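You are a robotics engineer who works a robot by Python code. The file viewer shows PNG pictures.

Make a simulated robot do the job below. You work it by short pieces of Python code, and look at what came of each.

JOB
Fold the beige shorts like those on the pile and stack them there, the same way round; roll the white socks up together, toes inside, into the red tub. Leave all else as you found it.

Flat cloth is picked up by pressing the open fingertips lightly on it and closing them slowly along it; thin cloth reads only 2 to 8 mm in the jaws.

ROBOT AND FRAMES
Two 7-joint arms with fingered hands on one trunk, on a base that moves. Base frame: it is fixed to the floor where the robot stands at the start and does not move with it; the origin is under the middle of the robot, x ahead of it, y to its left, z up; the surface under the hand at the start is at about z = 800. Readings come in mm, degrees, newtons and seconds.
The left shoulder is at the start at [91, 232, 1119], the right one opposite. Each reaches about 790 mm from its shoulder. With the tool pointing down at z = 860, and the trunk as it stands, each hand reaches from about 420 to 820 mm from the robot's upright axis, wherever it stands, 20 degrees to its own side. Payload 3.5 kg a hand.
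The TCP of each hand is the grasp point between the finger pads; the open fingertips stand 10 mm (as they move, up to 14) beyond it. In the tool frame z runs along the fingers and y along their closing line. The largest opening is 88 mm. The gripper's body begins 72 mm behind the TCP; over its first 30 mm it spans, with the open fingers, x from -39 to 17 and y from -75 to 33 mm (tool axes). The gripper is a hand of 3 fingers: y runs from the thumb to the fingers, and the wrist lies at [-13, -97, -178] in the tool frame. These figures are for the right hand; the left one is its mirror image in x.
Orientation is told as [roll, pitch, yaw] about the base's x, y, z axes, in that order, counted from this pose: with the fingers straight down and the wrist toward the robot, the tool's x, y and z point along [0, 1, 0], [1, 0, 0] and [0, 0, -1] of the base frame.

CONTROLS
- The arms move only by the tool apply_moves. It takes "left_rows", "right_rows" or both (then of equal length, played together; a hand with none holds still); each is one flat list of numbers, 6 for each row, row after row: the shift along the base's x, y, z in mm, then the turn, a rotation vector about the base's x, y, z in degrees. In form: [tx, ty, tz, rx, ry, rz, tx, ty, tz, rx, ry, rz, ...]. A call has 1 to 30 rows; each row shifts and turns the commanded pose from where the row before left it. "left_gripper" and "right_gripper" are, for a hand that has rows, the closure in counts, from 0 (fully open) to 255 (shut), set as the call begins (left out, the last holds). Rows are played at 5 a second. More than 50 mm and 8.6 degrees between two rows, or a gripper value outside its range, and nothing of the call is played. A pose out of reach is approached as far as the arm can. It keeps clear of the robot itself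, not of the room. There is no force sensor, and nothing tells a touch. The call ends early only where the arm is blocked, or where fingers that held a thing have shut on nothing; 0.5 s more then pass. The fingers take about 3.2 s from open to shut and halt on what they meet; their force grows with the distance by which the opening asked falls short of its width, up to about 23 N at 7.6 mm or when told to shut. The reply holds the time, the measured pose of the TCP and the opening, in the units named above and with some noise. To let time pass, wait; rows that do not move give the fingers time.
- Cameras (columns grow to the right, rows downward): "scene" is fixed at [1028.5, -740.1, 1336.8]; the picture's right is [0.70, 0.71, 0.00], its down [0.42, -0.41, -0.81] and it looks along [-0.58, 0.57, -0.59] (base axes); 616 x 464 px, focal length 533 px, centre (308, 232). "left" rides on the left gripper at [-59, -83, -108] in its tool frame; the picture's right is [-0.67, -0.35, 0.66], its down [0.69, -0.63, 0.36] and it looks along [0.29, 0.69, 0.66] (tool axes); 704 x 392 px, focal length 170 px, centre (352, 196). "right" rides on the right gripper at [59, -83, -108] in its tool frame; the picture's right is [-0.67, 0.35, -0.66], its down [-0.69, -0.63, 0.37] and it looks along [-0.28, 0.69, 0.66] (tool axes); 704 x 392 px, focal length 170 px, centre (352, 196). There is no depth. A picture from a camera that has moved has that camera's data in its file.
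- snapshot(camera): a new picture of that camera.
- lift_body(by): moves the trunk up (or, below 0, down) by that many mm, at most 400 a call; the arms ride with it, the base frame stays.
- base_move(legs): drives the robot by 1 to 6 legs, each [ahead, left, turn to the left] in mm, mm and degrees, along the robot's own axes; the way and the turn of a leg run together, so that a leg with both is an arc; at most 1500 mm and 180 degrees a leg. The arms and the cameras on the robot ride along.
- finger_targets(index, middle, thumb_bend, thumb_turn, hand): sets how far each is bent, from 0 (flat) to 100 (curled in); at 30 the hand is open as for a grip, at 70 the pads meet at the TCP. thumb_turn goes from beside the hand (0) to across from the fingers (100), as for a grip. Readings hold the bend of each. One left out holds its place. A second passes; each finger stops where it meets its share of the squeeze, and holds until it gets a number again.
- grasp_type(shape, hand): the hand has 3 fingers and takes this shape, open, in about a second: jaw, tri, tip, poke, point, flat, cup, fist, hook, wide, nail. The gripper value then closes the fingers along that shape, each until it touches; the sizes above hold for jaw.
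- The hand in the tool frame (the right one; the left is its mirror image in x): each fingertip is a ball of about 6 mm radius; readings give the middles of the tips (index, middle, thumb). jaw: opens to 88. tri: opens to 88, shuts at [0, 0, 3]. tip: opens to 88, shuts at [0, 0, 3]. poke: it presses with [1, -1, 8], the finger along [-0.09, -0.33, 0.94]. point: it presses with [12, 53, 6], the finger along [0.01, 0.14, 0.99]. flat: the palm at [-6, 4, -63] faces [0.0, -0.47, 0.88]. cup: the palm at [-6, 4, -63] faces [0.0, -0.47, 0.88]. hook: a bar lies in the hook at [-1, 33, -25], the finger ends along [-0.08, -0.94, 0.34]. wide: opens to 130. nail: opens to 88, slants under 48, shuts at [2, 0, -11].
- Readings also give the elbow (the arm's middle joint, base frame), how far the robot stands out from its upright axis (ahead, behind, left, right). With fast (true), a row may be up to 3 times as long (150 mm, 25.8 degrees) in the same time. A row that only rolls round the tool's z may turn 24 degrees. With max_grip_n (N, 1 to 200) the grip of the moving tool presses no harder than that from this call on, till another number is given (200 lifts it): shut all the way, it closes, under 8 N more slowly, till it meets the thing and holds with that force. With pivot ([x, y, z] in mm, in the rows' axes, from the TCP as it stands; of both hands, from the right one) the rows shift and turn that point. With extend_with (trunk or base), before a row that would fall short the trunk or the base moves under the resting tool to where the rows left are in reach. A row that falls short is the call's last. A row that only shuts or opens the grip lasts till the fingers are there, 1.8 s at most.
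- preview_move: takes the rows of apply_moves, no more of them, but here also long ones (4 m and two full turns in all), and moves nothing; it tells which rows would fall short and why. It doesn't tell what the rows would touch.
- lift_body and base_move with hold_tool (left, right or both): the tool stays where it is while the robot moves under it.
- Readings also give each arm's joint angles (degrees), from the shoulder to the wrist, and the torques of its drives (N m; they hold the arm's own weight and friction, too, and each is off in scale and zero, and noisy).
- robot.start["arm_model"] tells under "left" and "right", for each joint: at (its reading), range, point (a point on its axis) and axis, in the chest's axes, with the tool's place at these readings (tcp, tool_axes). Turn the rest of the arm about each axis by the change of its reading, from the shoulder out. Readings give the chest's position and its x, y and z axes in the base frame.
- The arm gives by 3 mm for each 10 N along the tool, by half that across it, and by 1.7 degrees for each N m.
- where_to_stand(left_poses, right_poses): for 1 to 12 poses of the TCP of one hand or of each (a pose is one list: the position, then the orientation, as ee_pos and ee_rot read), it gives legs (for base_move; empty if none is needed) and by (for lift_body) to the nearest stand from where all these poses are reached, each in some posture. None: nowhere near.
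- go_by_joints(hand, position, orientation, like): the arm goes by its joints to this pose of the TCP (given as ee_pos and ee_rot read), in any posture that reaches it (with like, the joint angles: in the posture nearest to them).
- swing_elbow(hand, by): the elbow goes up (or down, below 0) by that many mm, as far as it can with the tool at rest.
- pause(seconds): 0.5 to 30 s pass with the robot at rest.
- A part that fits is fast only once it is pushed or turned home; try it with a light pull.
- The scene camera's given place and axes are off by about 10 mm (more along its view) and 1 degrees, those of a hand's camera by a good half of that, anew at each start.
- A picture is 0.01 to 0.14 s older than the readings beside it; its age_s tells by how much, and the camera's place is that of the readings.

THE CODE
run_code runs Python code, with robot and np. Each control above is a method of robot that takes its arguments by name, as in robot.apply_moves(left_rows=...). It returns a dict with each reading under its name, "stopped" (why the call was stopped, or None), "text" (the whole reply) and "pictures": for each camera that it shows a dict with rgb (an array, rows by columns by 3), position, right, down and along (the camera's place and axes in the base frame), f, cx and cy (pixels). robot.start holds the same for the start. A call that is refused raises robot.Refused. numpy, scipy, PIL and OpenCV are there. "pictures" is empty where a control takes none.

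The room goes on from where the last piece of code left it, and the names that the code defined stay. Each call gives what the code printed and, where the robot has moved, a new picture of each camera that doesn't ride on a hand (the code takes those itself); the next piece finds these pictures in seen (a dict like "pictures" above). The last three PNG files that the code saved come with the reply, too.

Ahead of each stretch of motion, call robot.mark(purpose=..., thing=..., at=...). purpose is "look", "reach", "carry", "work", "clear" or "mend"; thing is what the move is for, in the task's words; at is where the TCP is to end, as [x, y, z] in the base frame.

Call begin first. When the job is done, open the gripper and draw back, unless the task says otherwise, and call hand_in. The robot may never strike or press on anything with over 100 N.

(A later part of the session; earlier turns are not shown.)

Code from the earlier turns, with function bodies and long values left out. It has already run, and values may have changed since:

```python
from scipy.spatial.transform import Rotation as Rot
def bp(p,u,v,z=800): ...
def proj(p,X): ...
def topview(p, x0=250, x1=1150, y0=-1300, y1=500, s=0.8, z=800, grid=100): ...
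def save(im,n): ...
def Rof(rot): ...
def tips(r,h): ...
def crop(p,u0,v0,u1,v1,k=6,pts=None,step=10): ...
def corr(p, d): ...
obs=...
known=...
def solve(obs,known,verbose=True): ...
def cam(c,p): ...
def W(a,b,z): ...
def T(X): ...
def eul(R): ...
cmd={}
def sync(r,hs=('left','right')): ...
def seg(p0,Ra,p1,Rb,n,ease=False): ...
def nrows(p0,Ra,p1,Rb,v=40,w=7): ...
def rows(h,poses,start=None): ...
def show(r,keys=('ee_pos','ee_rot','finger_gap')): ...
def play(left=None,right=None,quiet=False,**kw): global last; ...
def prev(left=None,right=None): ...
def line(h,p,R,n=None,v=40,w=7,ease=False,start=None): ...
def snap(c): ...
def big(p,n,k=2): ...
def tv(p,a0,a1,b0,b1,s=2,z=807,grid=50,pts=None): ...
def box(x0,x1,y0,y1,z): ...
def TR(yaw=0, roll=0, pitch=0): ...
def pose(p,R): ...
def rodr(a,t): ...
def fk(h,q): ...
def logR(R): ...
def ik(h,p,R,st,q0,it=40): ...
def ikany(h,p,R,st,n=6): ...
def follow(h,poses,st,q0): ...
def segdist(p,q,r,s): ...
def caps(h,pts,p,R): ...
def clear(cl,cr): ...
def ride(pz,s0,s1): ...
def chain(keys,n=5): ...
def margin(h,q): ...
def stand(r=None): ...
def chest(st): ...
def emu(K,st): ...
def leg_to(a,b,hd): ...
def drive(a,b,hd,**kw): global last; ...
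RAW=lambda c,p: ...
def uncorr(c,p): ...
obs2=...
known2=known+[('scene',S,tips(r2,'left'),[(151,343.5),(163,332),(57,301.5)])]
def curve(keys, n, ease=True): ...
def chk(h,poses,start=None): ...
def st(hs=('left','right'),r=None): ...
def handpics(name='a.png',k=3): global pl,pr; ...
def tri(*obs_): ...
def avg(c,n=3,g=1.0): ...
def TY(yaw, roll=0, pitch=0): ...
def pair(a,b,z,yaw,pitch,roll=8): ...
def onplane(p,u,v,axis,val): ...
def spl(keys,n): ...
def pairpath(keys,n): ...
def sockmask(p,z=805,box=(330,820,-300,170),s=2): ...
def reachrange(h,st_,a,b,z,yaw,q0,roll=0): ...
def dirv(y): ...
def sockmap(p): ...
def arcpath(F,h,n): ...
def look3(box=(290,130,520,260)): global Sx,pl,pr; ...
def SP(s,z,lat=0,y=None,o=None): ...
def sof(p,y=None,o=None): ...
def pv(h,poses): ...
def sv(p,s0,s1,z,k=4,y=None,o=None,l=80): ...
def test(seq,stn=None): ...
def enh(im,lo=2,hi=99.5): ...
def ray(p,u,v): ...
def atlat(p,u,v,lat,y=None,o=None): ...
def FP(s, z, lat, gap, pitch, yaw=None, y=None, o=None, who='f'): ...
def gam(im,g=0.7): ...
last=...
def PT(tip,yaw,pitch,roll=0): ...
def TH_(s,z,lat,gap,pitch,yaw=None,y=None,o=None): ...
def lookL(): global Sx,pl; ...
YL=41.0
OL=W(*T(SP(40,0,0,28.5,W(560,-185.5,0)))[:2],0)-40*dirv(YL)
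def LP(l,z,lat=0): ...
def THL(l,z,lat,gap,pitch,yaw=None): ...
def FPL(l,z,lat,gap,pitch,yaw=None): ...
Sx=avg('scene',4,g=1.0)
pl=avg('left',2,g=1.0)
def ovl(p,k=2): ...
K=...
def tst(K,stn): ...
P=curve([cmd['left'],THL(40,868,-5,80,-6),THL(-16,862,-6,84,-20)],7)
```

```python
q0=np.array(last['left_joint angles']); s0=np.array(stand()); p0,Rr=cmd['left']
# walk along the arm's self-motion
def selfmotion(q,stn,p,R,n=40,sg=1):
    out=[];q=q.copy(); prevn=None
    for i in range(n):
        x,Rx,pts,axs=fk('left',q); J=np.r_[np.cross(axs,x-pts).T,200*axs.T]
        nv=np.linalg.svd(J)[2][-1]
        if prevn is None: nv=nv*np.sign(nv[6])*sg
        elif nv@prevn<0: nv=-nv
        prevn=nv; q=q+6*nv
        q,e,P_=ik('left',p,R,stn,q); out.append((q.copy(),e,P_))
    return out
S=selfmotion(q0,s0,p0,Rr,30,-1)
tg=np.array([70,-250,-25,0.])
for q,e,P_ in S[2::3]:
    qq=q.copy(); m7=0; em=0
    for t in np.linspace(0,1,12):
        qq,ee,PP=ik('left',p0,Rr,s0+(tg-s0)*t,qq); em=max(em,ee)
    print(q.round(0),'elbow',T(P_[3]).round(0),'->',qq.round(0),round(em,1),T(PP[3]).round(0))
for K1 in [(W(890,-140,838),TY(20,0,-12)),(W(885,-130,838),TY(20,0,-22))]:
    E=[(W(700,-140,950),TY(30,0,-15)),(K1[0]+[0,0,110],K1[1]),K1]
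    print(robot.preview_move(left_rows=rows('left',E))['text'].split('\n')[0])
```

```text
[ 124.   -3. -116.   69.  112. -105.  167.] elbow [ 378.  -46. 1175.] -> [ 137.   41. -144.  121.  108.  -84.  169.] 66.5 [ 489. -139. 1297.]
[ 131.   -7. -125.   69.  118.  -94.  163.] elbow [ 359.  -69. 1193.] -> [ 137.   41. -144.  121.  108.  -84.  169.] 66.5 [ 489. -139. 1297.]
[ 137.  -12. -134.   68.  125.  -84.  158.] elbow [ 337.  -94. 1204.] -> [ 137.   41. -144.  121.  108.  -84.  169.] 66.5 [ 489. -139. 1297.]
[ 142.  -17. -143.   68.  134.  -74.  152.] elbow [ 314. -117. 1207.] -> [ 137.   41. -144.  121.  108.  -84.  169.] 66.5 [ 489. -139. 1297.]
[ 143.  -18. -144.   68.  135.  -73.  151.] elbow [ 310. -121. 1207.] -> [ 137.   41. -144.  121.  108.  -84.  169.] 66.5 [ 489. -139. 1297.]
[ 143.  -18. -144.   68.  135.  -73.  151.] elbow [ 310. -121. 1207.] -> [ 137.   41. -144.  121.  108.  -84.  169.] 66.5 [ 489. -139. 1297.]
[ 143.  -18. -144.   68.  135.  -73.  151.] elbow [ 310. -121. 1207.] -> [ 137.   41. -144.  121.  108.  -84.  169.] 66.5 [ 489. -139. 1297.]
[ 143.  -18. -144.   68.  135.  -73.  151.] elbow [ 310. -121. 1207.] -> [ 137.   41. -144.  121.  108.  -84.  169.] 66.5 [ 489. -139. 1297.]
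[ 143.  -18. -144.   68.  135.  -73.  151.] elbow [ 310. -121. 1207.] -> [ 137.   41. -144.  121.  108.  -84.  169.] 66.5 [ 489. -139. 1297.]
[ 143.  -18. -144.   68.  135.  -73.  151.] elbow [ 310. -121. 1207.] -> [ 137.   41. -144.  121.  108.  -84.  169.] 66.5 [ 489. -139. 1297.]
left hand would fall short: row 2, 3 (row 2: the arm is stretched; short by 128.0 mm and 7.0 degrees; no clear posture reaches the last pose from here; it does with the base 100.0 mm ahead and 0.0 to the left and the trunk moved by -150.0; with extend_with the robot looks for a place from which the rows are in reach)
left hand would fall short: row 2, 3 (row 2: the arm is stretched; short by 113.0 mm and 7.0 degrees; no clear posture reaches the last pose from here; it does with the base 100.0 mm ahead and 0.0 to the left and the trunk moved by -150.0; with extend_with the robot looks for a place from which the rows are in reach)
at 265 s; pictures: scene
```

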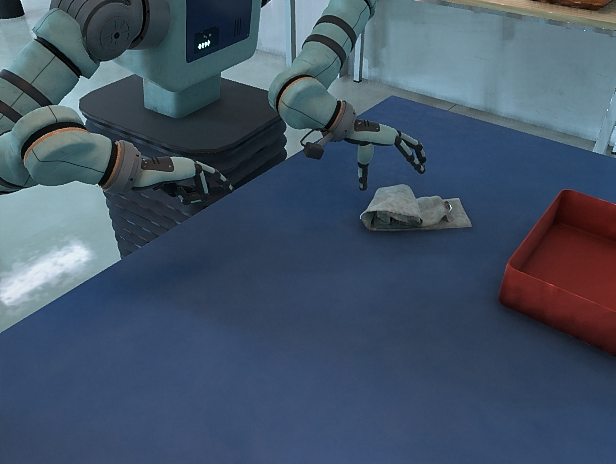

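```python
yw=34
A=curve([cmd['left'],THL(-23,845,-2,60,-17,yw),THL(-21,808,-2,58,-15,yw)],8)
def closing(th0,th1,zf,g0,g1,n,lat,yw,pmin=-26):
    out=[]
    for i in range(n):
        u=(i+1)/n; g=max(g1,g0-5.4*(i+1)); th=th0+(th1-th0)*u
        p=max(pmin,-np.degrees(np.arcsin(min(1,(zf-808)/(g+12)))))
        zt=zf+(g+12)*np.sin(np.radians(p))
        out.append(THL(th,zt,lat,g,p,yw))
    return out
B=closing(-21,-20,826,58,8,11,-2,yw)
c0=sof(B[-1][0],YL,OL); print(c0)
C=curve([B[-1],(LP(c0[0]+4,852,-3),TY(35,0,-4)),(LP(c0[0]+36,858,-3),TY(36,0,28)),(LP(c0[0]+52,838,-3),TY(37,0,43)),(LP(c0[0]+66,836,-3),TY(38,0,44))],15)
print(chk('left',A),chk('left',B,A[-1]),chk('left',C,B[-1]))
print(pv('left',A+B), '|', pv('left',A[1::2]+B[2::3]+[B[-1]]+C))
for i,(p,R) in enumerate(B):
    g=max(8,58-5.4*(i+1))/2+6; print(sof(p+np.array([[0,g,3],[0,-g,3]])@R.T,YL,OL).round(0).tolist())
```

```text
[-12.4  -2.9 824.3]
(8, np.float64(9.9), np.float64(1.6)) (11, np.float64(3.0), np.float64(2.9)) (15, np.float64(6.8), np.float64(7.7))
 row 13 (row 13: the arm would meet the robot's body; short by 3.0 mm and 3.0 degrees; another posture of the arm reache |  row 6, 7 (row 6: the arm would meet the robot's body; short by 8.0 mm and 6.0 degrees; another posture of the arm reach
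[[41.0, -10.0, 826.0], [-21.0, -2.0, 808.0]]
[[35.0, -9.0, 826.0], [-21.0, -2.0, 808.0]]
[[30.0, -8.0, 826.0], [-21.0, -2.0, 808.0]]
[[24.0, -8.0, 826.0], [-21.0, -2.0, 808.0]]
[[18.0, -7.0, 826.0], [-20.0, -2.0, 808.0]]
[[13.0, -6.0, 826.0], [-20.0, -2.0, 810.0]]
[[8.0, -6.0, 826.0], [-20.0, -2.0, 812.0]]
[[4.0, -5.0, 826.0], [-20.0, -2.0, 814.0]]
[[-1.0, -4.0, 826.0], [-20.0, -2.0, 817.0]]
[[-2.0, -4.0, 826.0], [-20.0, -2.0, 817.0]]
[[-2.0, -4.0, 826.0], [-20.0, -2.0, 817.0]]
at 265 s; pictures: scene
```

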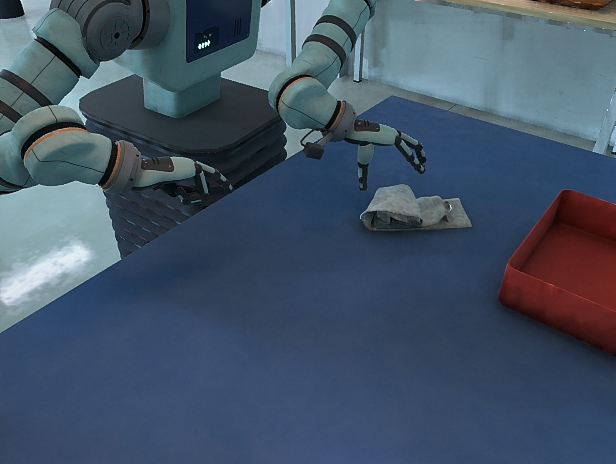

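```python
def plan(yw,pmin,th1,land,pl_):
    A=curve([cmd['left'],THL(-23,845,-2,60,-17,yw),THL(-21,808,-2,58,-15,yw)],8)
    B=closing(-21,th1,826,58,8,11,-2,yw,pmin)
    c0=sof(B[-1][0],YL,OL)
    C=curve([B[-1],(LP(c0[0]+4,852,-3),TY(yw+1,0,0)),(LP(c0[0]+land*.55,858,-3),TY(yw+2,0,28)),(LP(c0[0]+land*.8,838,-3),TY(yw+3,0,pl_-1)),(LP(c0[0]+land,836,-3),TY(yw+3,0,pl_))],15)
    return A,B,C
for a in [(34,-19,-17,66,43),(30,-21,-18,66,43),(34,-17,-20,66,44),(28,-23,-18,66,44)]:
    A,B,C=plan(*a); print(a,pv('left',A+B), '|', pv('left',A[1::2]+B[2::3]+[B[-1]]+C))
```

```text
(34, -19, -17, 66, 43) ok |  row 7 (row 7: the arm would meet the robot's body; short by 4.0 mm and 0.0 degrees; another posture of the arm reaches 
(30, -21, -18, 66, 43) ok | ok
(34, -17, -20, 66, 44) ok | ok
(28, -23, -18, 66, 44) ok | ok
at 265 s; pictures: scene
```

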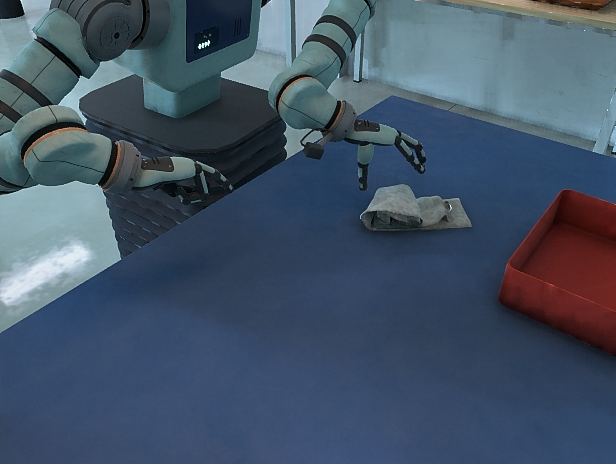

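```python
yw=30
A=curve([cmd['left'],THL(-22,845,2,60,-17,yw),THL(-19,808.5,3,58,-15,yw)],8)
robot.mark(purpose='work',thing='roll the white socks: last half turn',at=A[-1][0].tolist())
play(left=A,left_gripper=87); print(sof(tips(last,'left'),YL,OL))
lookL()
```

```text
t 266.9 stopped None base [61.2, -135.9, 11.1]
  left [[593.8, -122.1, 821.0], [0.3, -15.2, 36.1], 56.9] T [ 576.8 -186.5  821. ] err [-0.4 -0.2  0.5] elbow [404.0, 48.0, 1110.0]
  right [[503.7, -422.3, 915.5], [0.0, -17.9, 68.5], 80.6] T [ 454.3 -475.   915.5] err [-0.2 -0.4  0. ] elbow [200.0, -619.0, 946.0]
[[ 44.6 -14.5 827. ]
 [ 48.1  -0.9 826.9]
 [-20.3   4.  809.2]]
at 268 s; pictures: scene, a.png, b.png
```

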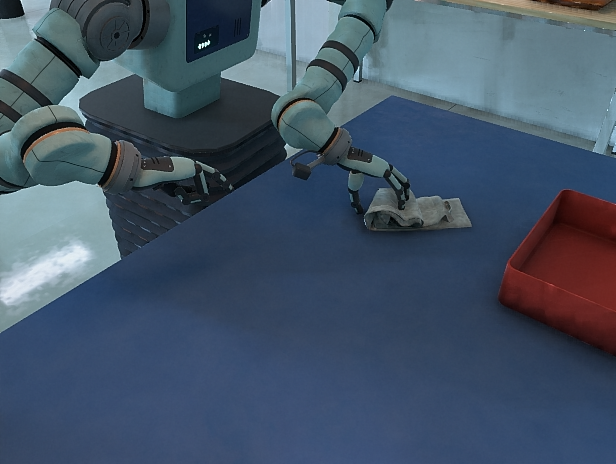

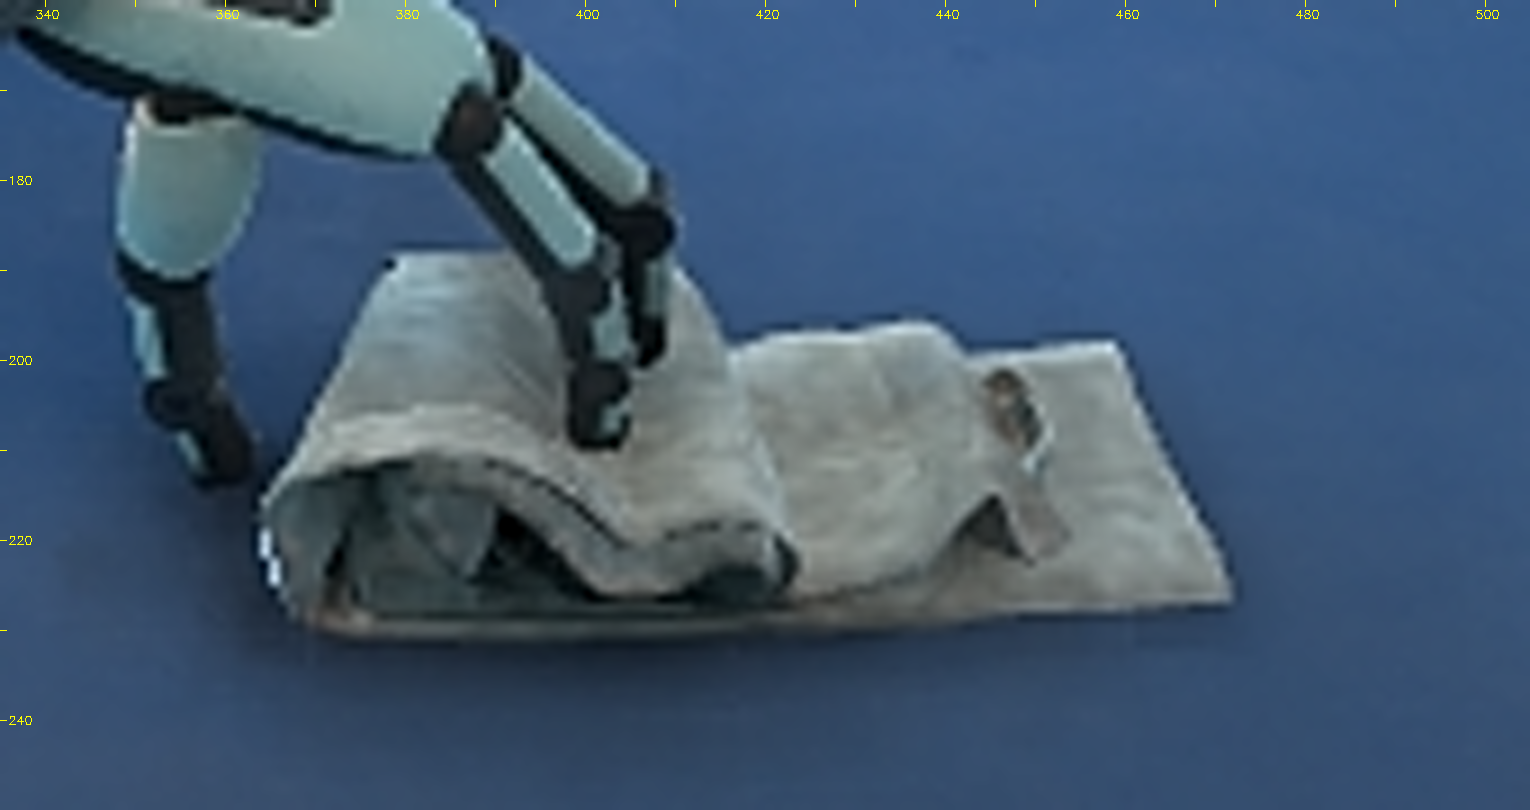

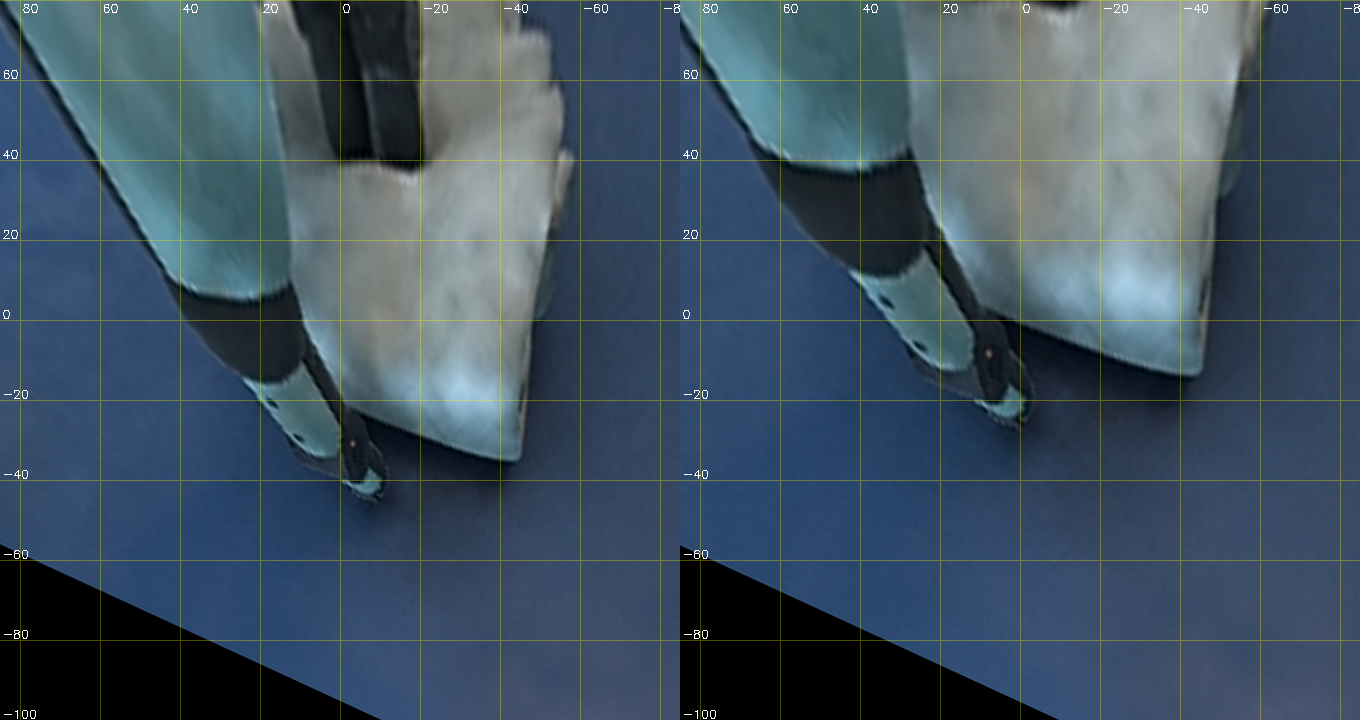

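```python
B=[]
for i in range(11):
    g=max(8,57-5.4*(i+1)); zf=824.5+(0 if i<6 else 0.4*(i-5))
    p=max(-25,-np.degrees(np.arcsin(min(1,(zf-808)/(g+12)))))
    B.append(FPL(47,zf,-8,g,p,yw))
print(chk('left',B),pv('left',B))
play(left=B,left_gripper=255); print(sof(tips(last,'left'),YL,OL))
lookL()
```

```text
(11, np.float64(3.2), np.float64(2.8)) ok
t 270.8 stopped None base [61.2, -135.9, 11.1]
  left [[611.5, -107.3, 825.5], [0.1, -25.3, 36.1], 0.7] T [ 596.  -173.8  825.5] err [-0.6 -0.8  0.5] elbow [401.0, 37.0, 1106.0]
  right [[503.6, -422.3, 915.4], [0.0, -17.9, 68.5], 80.6] T [ 454.2 -475.   915.4] err [-0.3 -0.4 -0.1] elbow [200.0, -619.0, 946.0]
[[ 40.8 -11.3 824.2]
 [ 44.6   2.  824. ]
 [ 23.4  -2.8 814.7]]
at 271 s; pictures: scene, a.png, b.png
```

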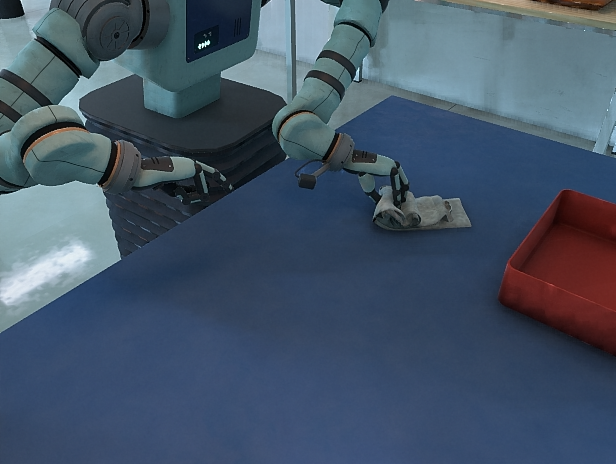

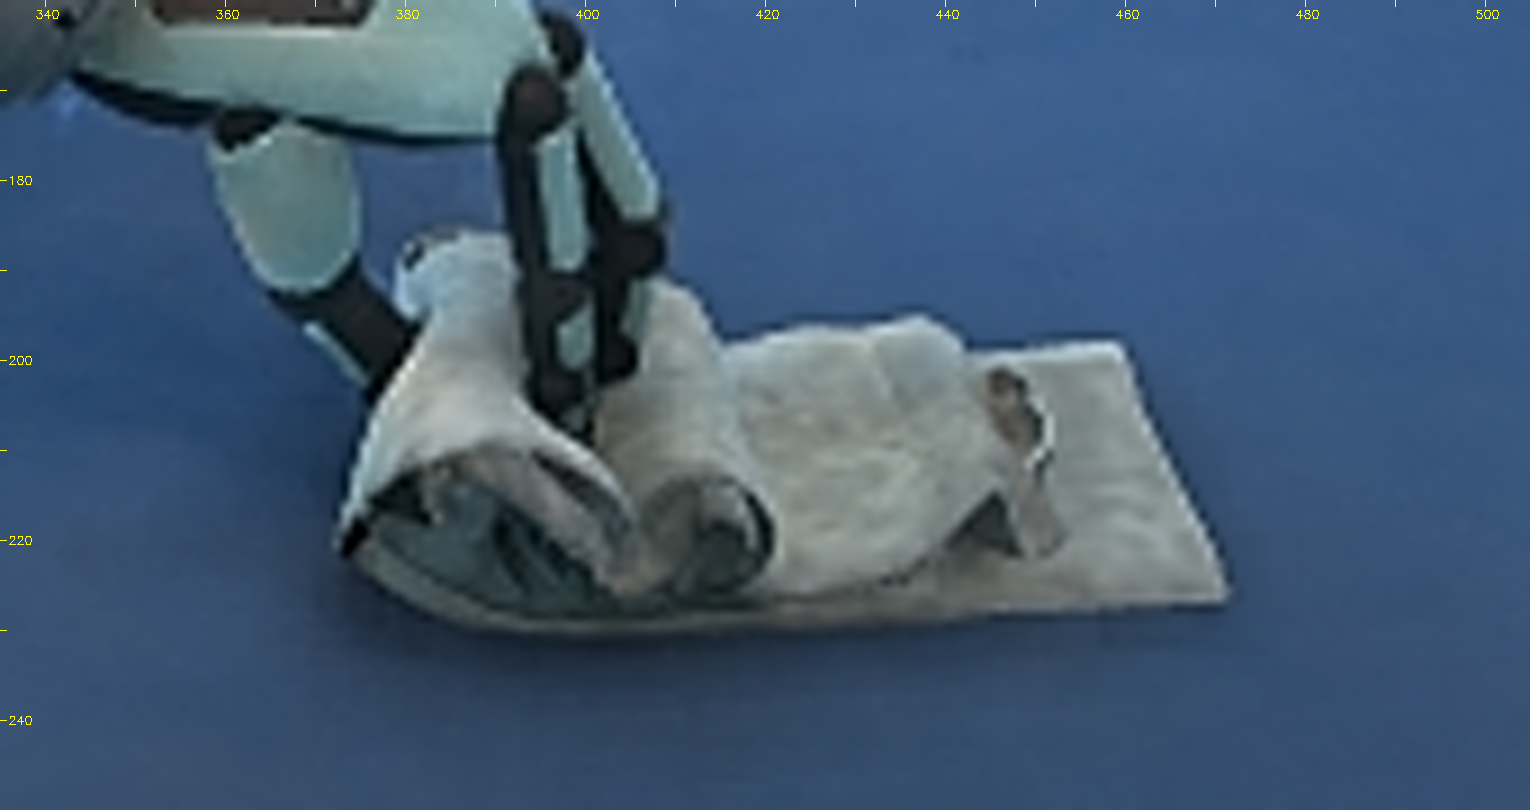

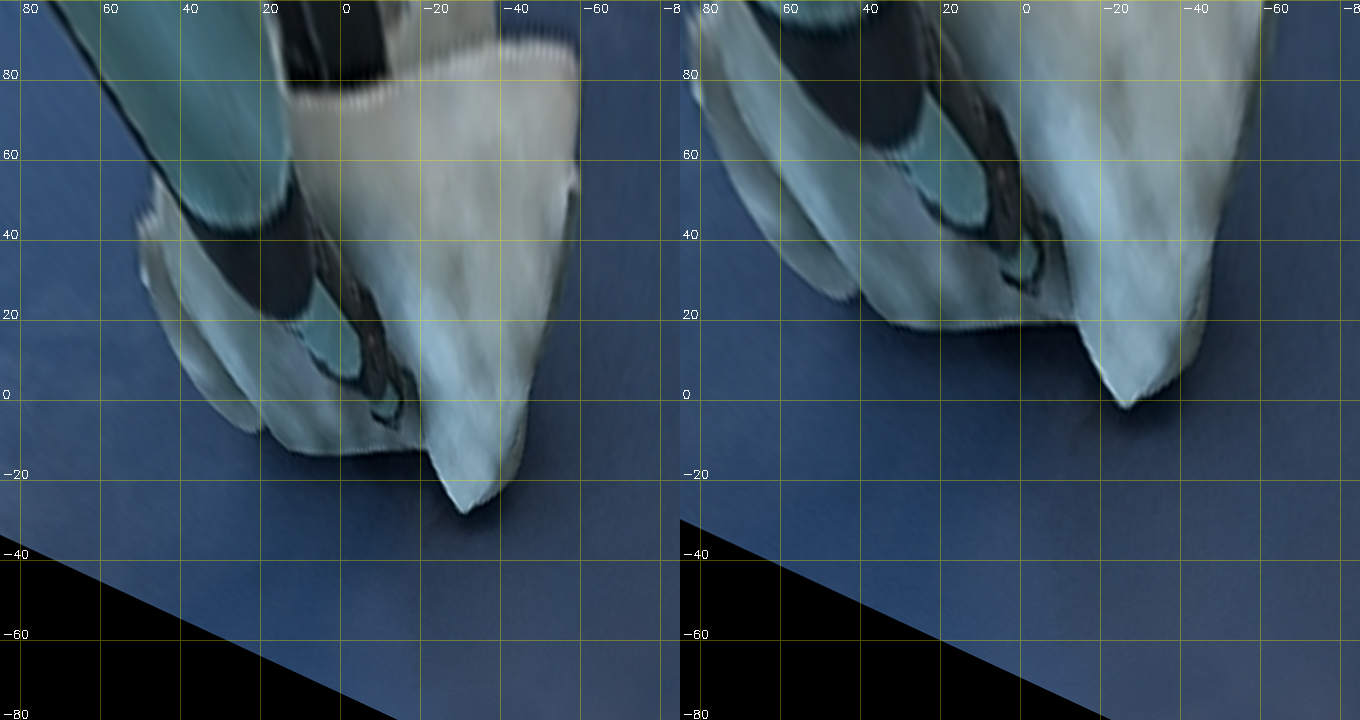

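```python
C=curve([cmd['left'],(LP(10,832,-2),TY(31,0,-14)),(LP(-22,850,0),TY(33,0,6)),(LP(-8,868,1),TY(35,0,34)),(LP(14,860,1),TY(36,0,50))],15)
D=curve([C[-1],(LP(30,846,1),TY(37,0,49)),(LP(44,840,1),TY(37,0,46)),(LP(58,838,1),TY(37,0,43))],7)
print(chk('left',C+D),pv('left',C+D))
if pv('left',C+D)=='ok':
    play(left=C); print(sof(tips(last,'left'),YL,OL))
    def lookL(box=(325,155,495,245)):
        global pl,Sx
        pl=avg('left',3,g=1.1); Sx=avg('scene',6,g=1.3)
        save(crop(Sx,*box,9),'a.png')
        c=sof(cmd['left'][0],YL,OL)[0]; c0=int(c//20*20)
        save(np.hstack([sv(pl,c0-80,c0+100,830,4,y=YL,o=OL,l=85),sv(pl,c0-80,c0+100,808,4,y=YL,o=OL,l=85)]),'b.png')
    lookL()
```

```text
(22, np.float64(8.9), np.float64(7.2)) ok
t 274.9 stopped None base [61.2, -135.9, 11.1]
  left [[591.5, -119.0, 860.1], [-0.3, 50.2, 42.1], 0.0] T [ 574.9 -183.2  860.1] err [ 0.  -0.5  0.1] elbow [408.0, 118.0, 1075.0]
  right [[503.7, -422.4, 915.5], [0.0, -17.9, 68.5], 80.6] T [ 454.3 -475.1  915.5] err [-0.2 -0.5  0. ] elbow [199.0, -619.0, 946.0]
[[ 13.6  -4.2 855.7]
 [ 14.5   6.1 855.6]
 [  0.6   2.6 868.6]]
Traceback (most recent call last):
  File "code42", line 3, in avg
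    ps=[snap(c) for _ in range(n)]; p=dict(ps[0]); p['rgb']=np.clip(np.mean([q['rgb'].astype(float) for q in ps],0)*g,0,255).astype('uint8'); return p
        ~~~~^^^
  File "code6", line 48, in snap
    return cam(c,robot.snapshot(camera=c)['pictures'][c])
  File "code5", line 48, in cam
    def cam(c,p): return corr(p,D[CI[c]])
                         ~~~~^^^^^^^^^^^^
  File "code5", line 6, in corr
    A2=A@Rot.from_rotvec(d[3:6],degrees=True).as_matrix()
         ~~~~~~~~~~~~~~~^^^^^^^^^^^^^^^^^^^^^
ValueError: Expected `rot_vec` to have shape (3,) or (N, 3), got (0,)
at 275 s; pictures: scene
```

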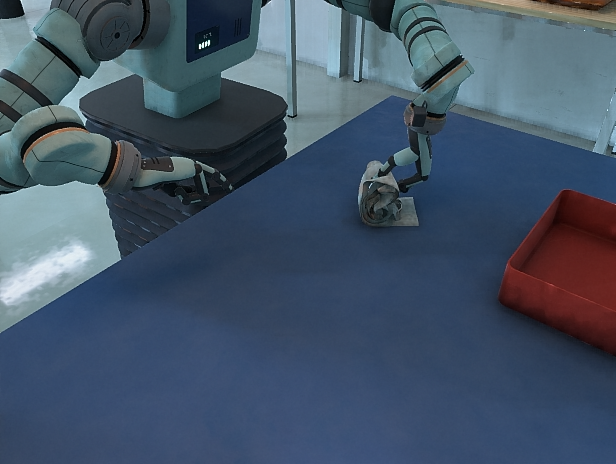

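```python
raw=robot.snapshot(camera='scene')['pictures']['scene']
A_=np.stack([raw['right'],raw['down'],raw['along']],1); A2_=np.stack([Sx['right'],Sx['down'],Sx['along']],1)
d_scene=np.r_[np.linalg.solve(A_,Sx['position']-np.array(raw['position'])),Rot.from_matrix(np.linalg.solve(A_,A2_)).as_rotvec(degrees=True)]
print('scene',d_scene.round(2))
cands={}
for name,(o,k_) in {'1':(obs,known),'2':(obs2,known2),'12':(obs+obs2,known+known2)}.items():
    try:
        Dc,zt_=solve(o,k_,False); cands[name]=Dc; print(name,len(o),len(k_),zt_.round(1)); print(Dc.round(2))
    except Exception as e: print(name,e)
```

```text
scene [ 2.05  5.07 -7.54 -1.11  0.73  0.71]
1 12 4 802.8
[[  1.57   4.39  -4.98  -1.12   0.74   0.77]
 [ -2.72  -2.24 -10.     0.48   1.11  -0.41]
 [  5.77   0.56  -6.58  -0.02   0.28  -0.43]]
2 22 5 800.3
[[  2.05   5.07  -7.54  -1.11   0.73   0.71]
 [ -1.17  -3.57 -12.78  -0.08   0.55  -0.17]
 [  7.59  -0.33  -8.33  -0.33  -0.38  -0.39]]
12 34 9 800.5
[[  2.02   5.44  -7.11  -1.08   0.72   0.74]
 [ -1.53  -3.91 -12.31  -0.11   0.67  -0.11]
 [  7.59  -0.48  -8.6   -0.34  -0.33  -0.46]]
at 275 s; pictures: none, as the robot has not moved
```

```python
D=cands['2']
lookL((335,150,445,240))
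save(crop(Sx,345,150,435,235,13),'a.png')
print('cuff',[sof(bp(Sx,u,v,803),YL,OL).tolist() for u,v in [(419,225),(414,197)]])
```

```text
cuff [[75.8, -34.3, 803.0], [85.1, 51.3, 803.0]]
at 275 s; pictures: b.png, a.png
```

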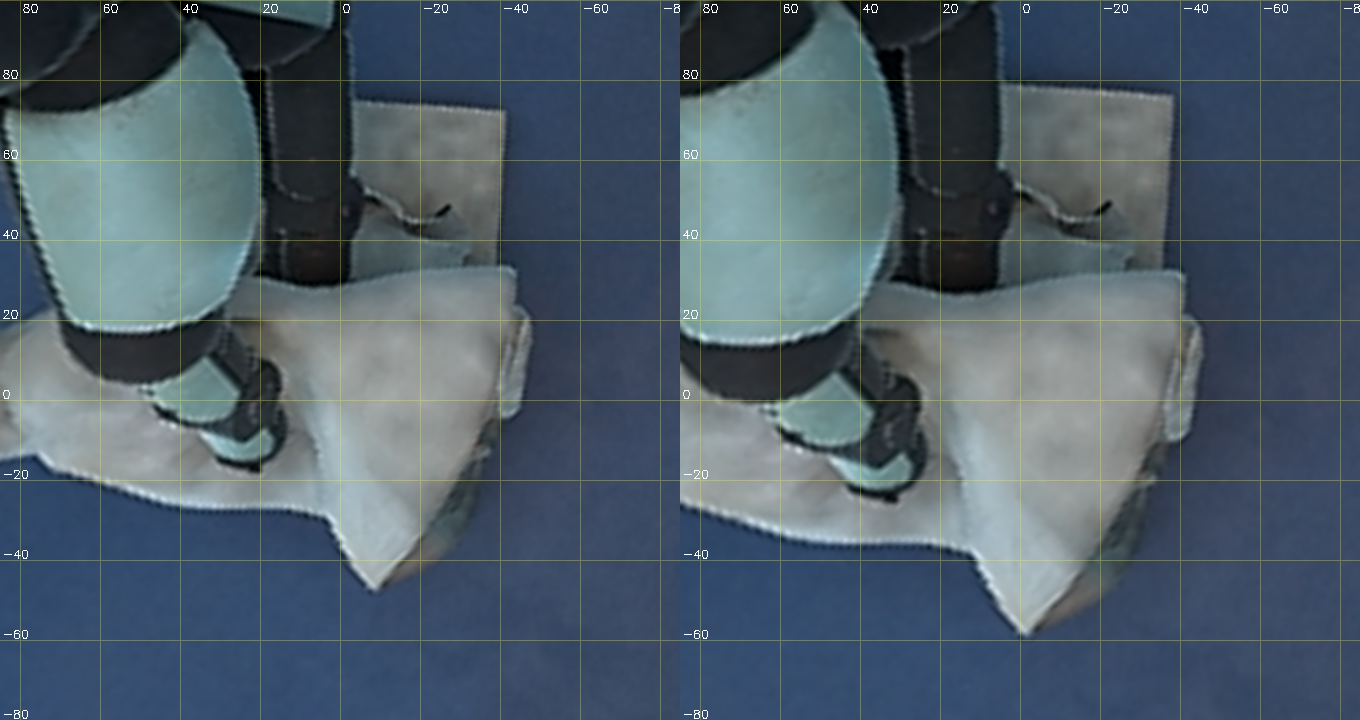

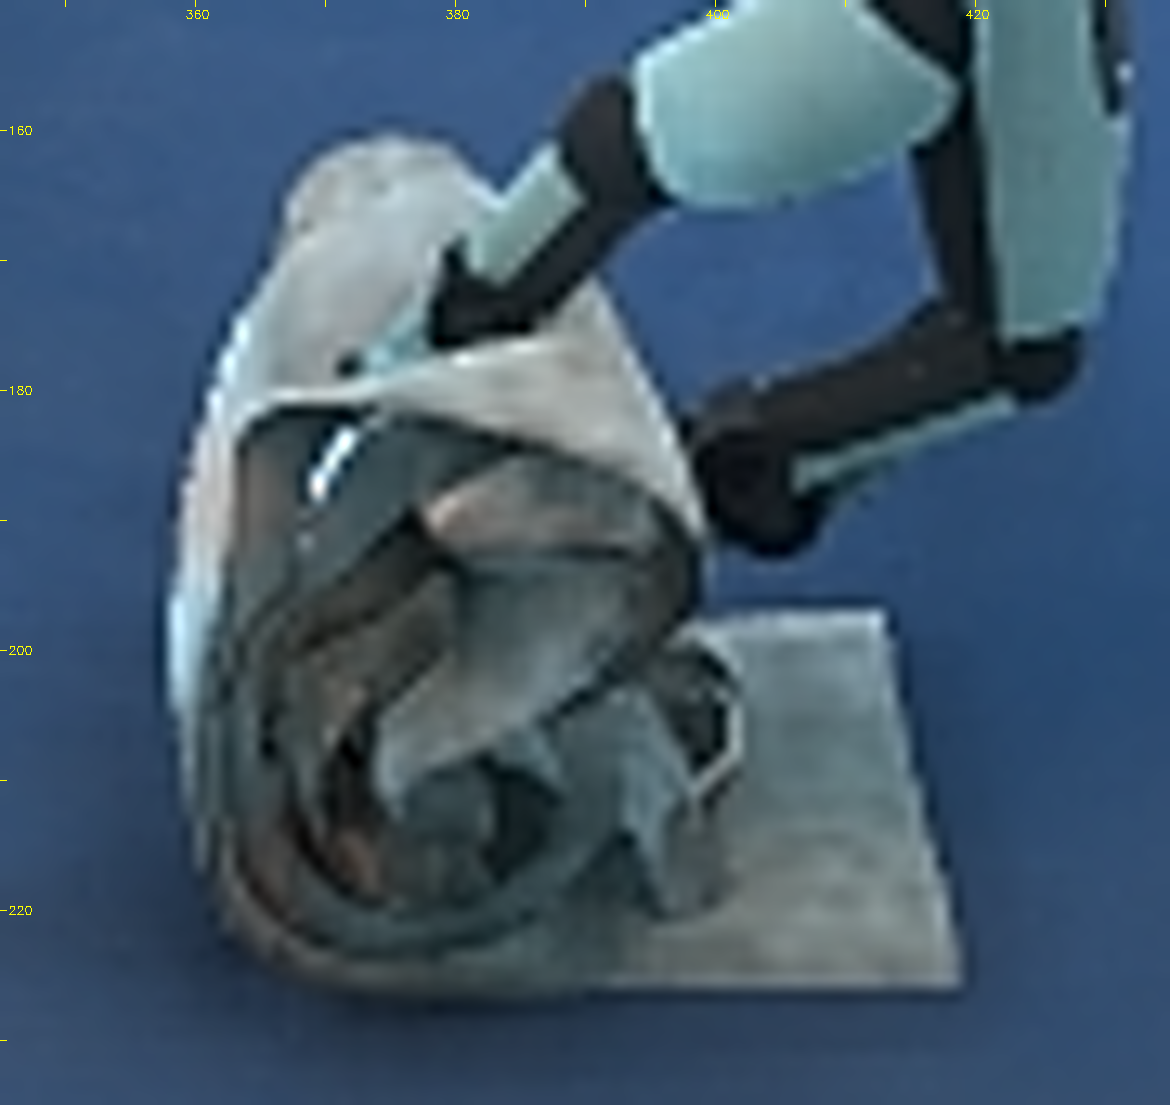

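```python
Dl=curve([cmd['left'],(LP(32,852,3),TY(37,0,49)),(LP(50,843,4),TY(37,0,45)),(LP(66,840,4),TY(37,0,40))],8)
print(chk('left',Dl),pv('left',Dl))
if pv('left',Dl)=='ok':
    robot.mark(purpose='work',thing='roll the white socks: last half turn',at=Dl[-1][0].tolist())
    play(left=Dl); print(sof(tips(last,'left'),YL,OL))
    lookL((345,155,465,240)); save(crop(Sx,350,155,460,240,12),'a.png')
```

```text
(8, np.float64(8.9), np.float64(1.8)) ok
t 277.0 stopped None base [61.2, -135.9, 11.1]
  left [[623.8, -78.8, 840.1], [-0.2, 39.9, 43.0], 0.0] T [ 611.4 -146.8  840.1] err [-0.7 -0.5  0.1] elbow [407.0, 124.0, 1075.0]
  right [[503.7, -422.3, 915.4], [0.0, -17.9, 68.5], 80.6] T [ 454.3 -475.   915.4] err [-0.2 -0.4 -0.1] elbow [199.0, -619.0, 946.0]
[[ 65.6  -0.2 835.3]
 [ 66.7   9.6 835.7]
 [ 50.7   6.  846.1]]
at 281 s; pictures: scene, b.png, a.png
```

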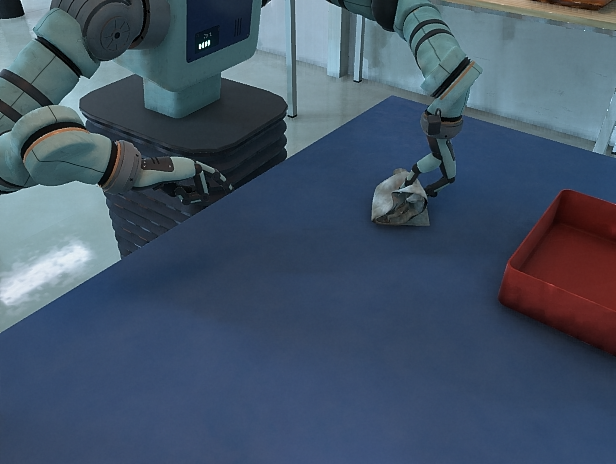

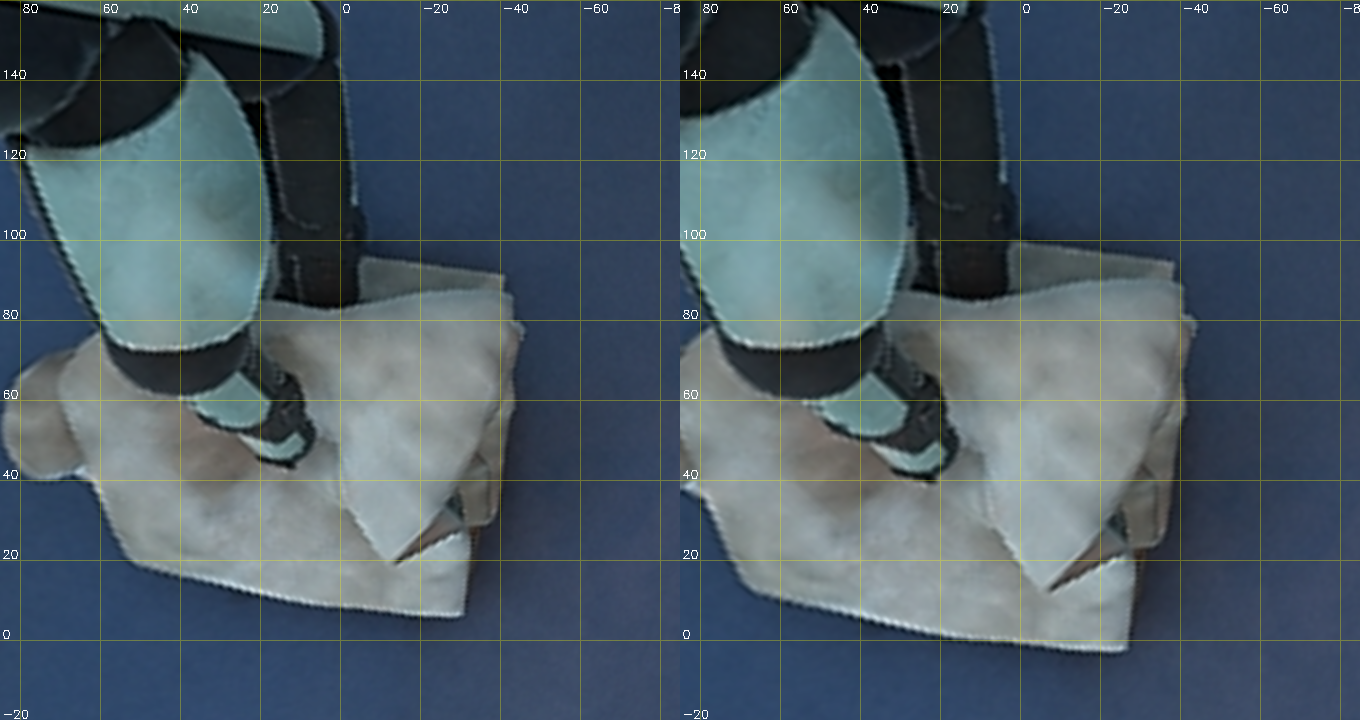

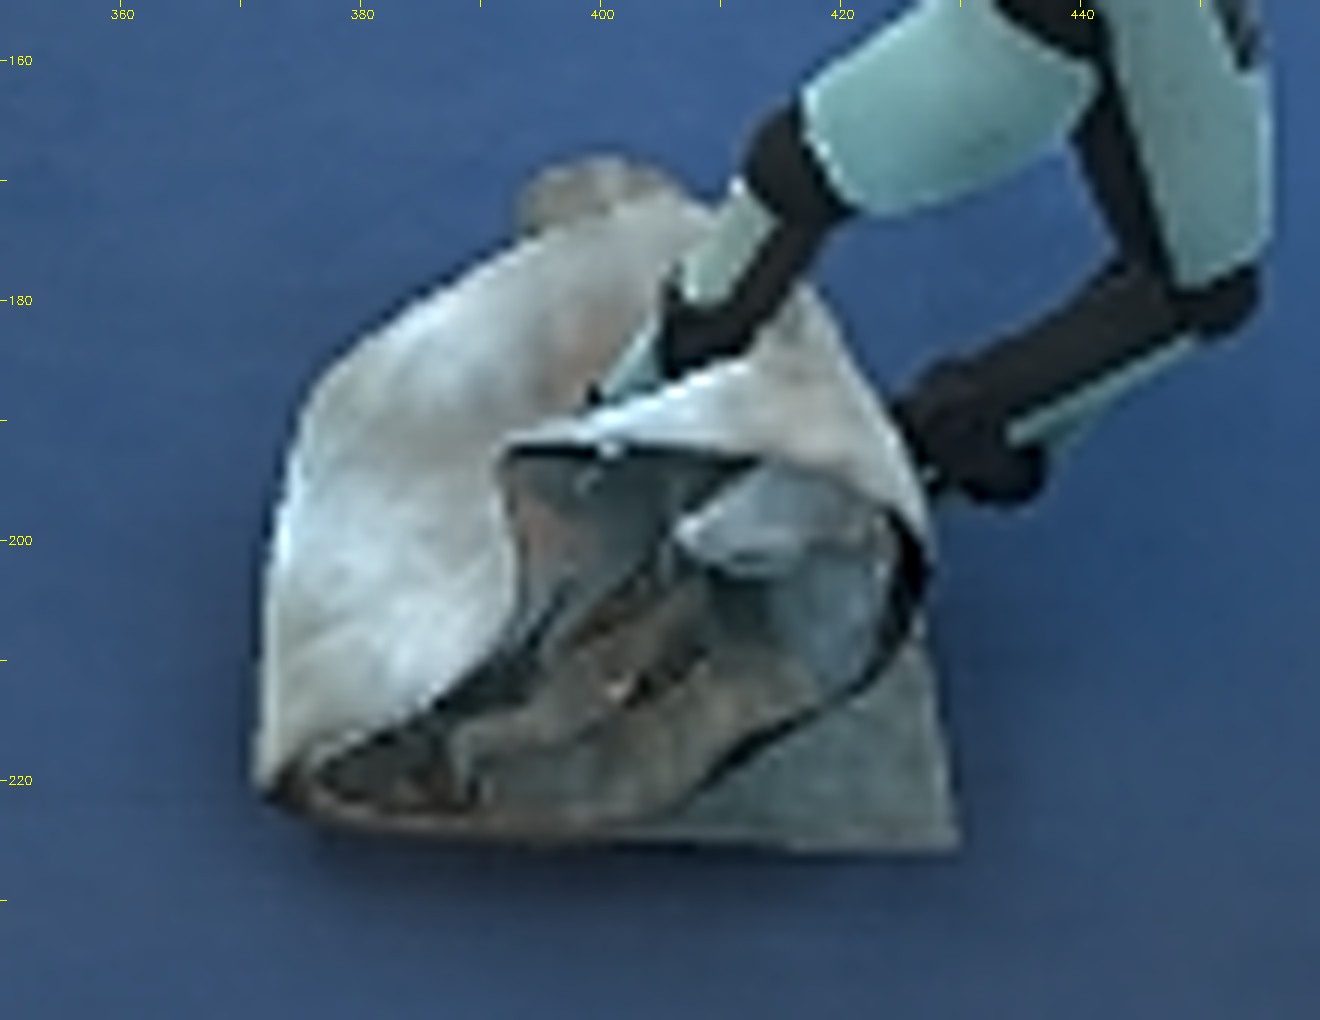

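```python
pit=[37,33,29,25,21,18,15,12,9,6,3,1,0]
PB=[THL(54+1.0*i,845-0.3*min(i,5),4,min(78,9+5.4*(i+1)),pit[i],37) for i in range(13)]
print(chk('left',PB),pv('left',PB))
for i,(p,R) in enumerate(PB[::3]):
    g=min(78,9+5.4*(3*i+1))/2+6; print(sof(p+np.array([[0,g,3],[0,-g,3]])@R.T,YL,OL).round(0).tolist())
play(left=PB,left_gripper=5); print(sof(tips(last,'left'),YL,OL))
lookL((345,155,465,240)); save(crop(Sx,355,160,465,240,12),'a.png')
```

```text
(13, np.float64(4.1), np.float64(4.0)) ok
[[75.0, 2.0, 829.0], [54.0, 4.0, 845.0]]
[[96.0, 1.0, 826.0], [57.0, 4.0, 844.0]]
[[117.0, 0.0, 828.0], [60.0, 4.0, 844.0]]
[[137.0, -1.0, 836.0], [63.0, 4.0, 844.0]]
[[156.0, -2.0, 844.0], [66.0, 4.0, 844.0]]
t 288.0 stopped None base [61.2, -135.9, 11.1]
  left [[657.1, -47.7, 846.4], [-0.1, 0.1, 43.3], 85.9] T [ 647.9 -119.5  846.4] err [-0.2 -0.3 -0.1] elbow [410.0, 118.0, 1109.0]
  right [[503.7, -422.2, 915.5], [0.0, -17.9, 68.5], 80.6] T [ 454.3 -474.9  915.5] err [-0.2 -0.3  0. ] elbow [199.0, -619.0, 946.0]
[[159.3  -8.4 844.5]
 [159.9   6.8 842.5]
 [ 60.1   3.7 846.1]]
at 292 s; pictures: scene, b.png, a.png
```

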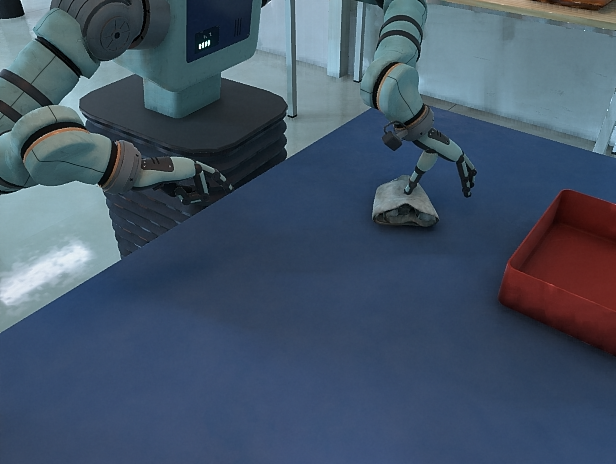

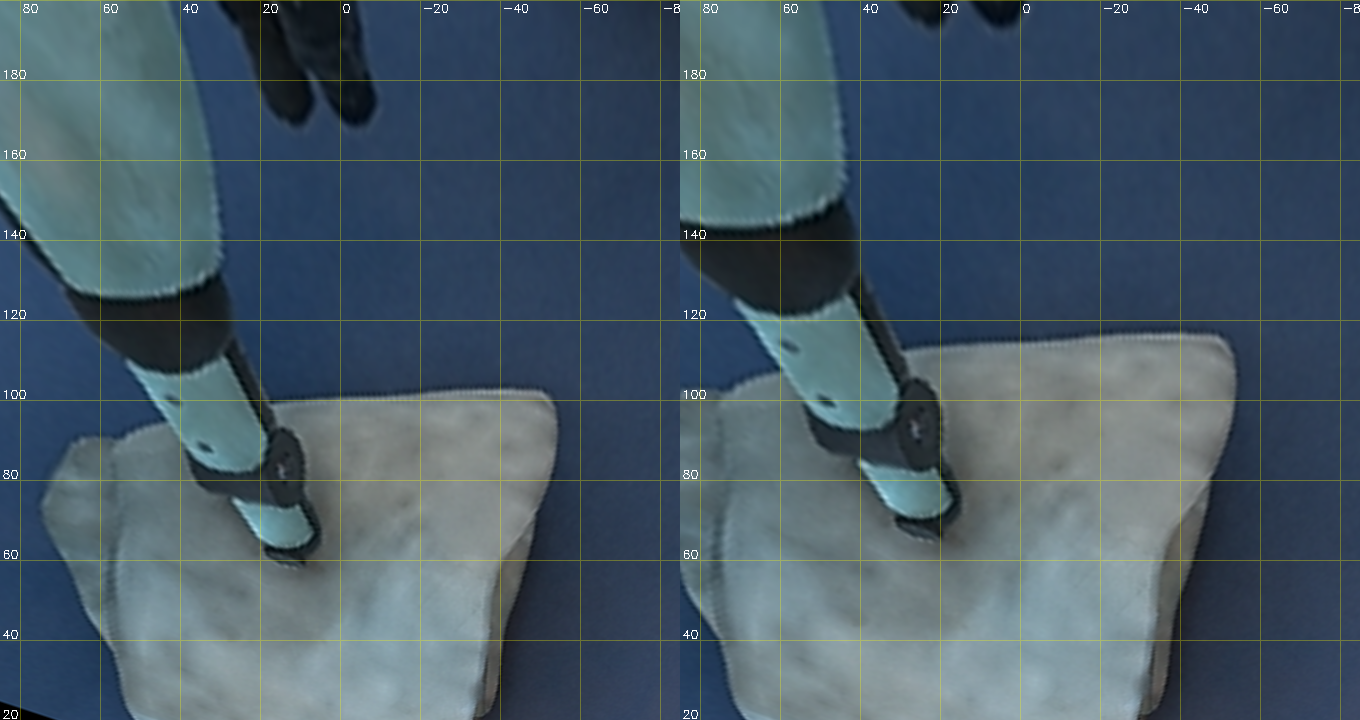

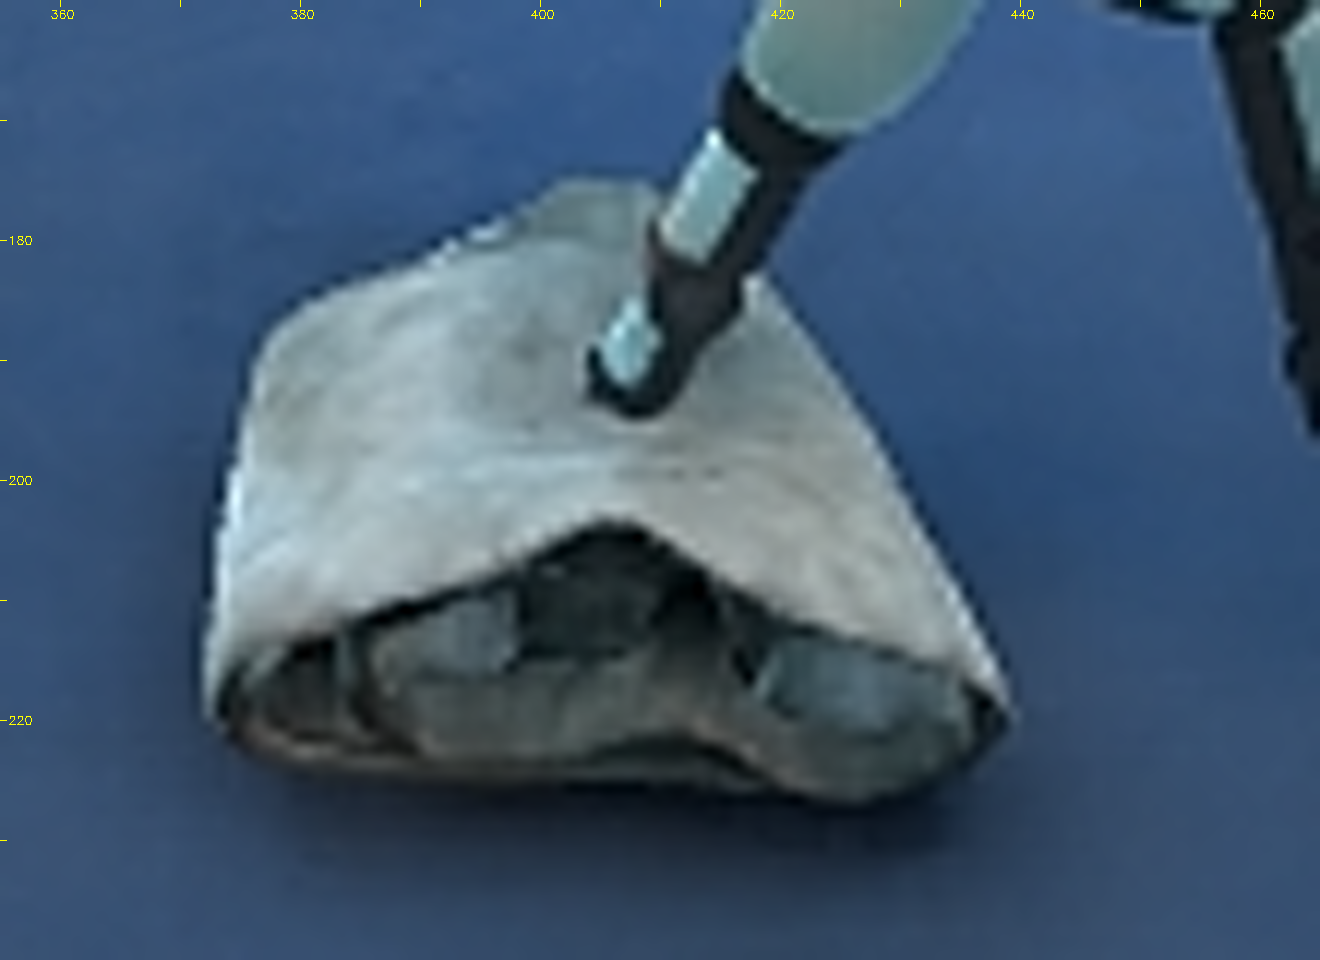

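```python
G=curve([cmd['left'],(LP(100,880,8),TY(37,0,2)),(LP(57,885,13),TY(37,0,3)),(LP(57,850,14),TY(37,0,2)),(LP(56,812,14),TY(37,0,0))],12)
for (p,R) in G: print(sof(p+np.array([[0,50,3],[0,-50,3]])@R.T,YL,OL).round(0).tolist())
print(chk('left',G),pv('left',G))
robot.mark(purpose='reach',thing='the roll of white socks',at=G[-1][0].tolist())
play(left=G,left_gripper=0); print(sof(tips(last,'left'),YL,OL))
lookL((345,155,465,240)); save(crop(Sx,350,160,460,240,12),'a.png')
```

```text
[[158.0, -1.0, 850.0], [58.0, 6.0, 850.0]]
[[153.0, 1.0, 856.0], [53.0, 8.0, 858.0]]
[[146.0, 3.0, 862.0], [46.0, 10.0, 864.0]]
[[138.0, 5.0, 866.0], [38.0, 12.0, 869.0]]
[[129.0, 6.0, 866.0], [29.0, 13.0, 870.0]]
[[121.0, 8.0, 863.0], [21.0, 15.0, 867.0]]
[[114.0, 9.0, 857.0], [15.0, 16.0, 860.0]]
[[110.0, 10.0, 848.0], [10.0, 17.0, 850.0]]
[[108.0, 10.0, 837.0], [8.0, 17.0, 839.0]]
[[106.0, 10.0, 826.0], [7.0, 17.0, 828.0]]
[[106.0, 10.0, 816.0], [6.0, 18.0, 817.0]]
[[106.0, 10.0, 809.0], [6.0, 18.0, 809.0]]
(12, np.float64(11.3), np.float64(0.5)) ok
t 298.6 stopped None base [61.2, -135.9, 11.1]
  left [[609.0, -79.4, 812.3], [0.1, -0.1, 43.2], 87.4] T [ 596.6 -145.7  812.3] err [-1.4 -0.6  0.3] elbow [410.0, 105.0, 1097.0]
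  right [[503.6, -422.3, 915.5], [0.0, -17.9, 68.5], 80.6] T [ 454.2 -475.   915.5] err [-0.3 -0.4  0. ] elbow [200.0, -619.0, 946.0]
[[103.4   5.3 810.6]
 [105.6  20.5 809.3]
 [  4.1  17.7 811.8]]
at 299 s; pictures: scene, b.png, a.png
```

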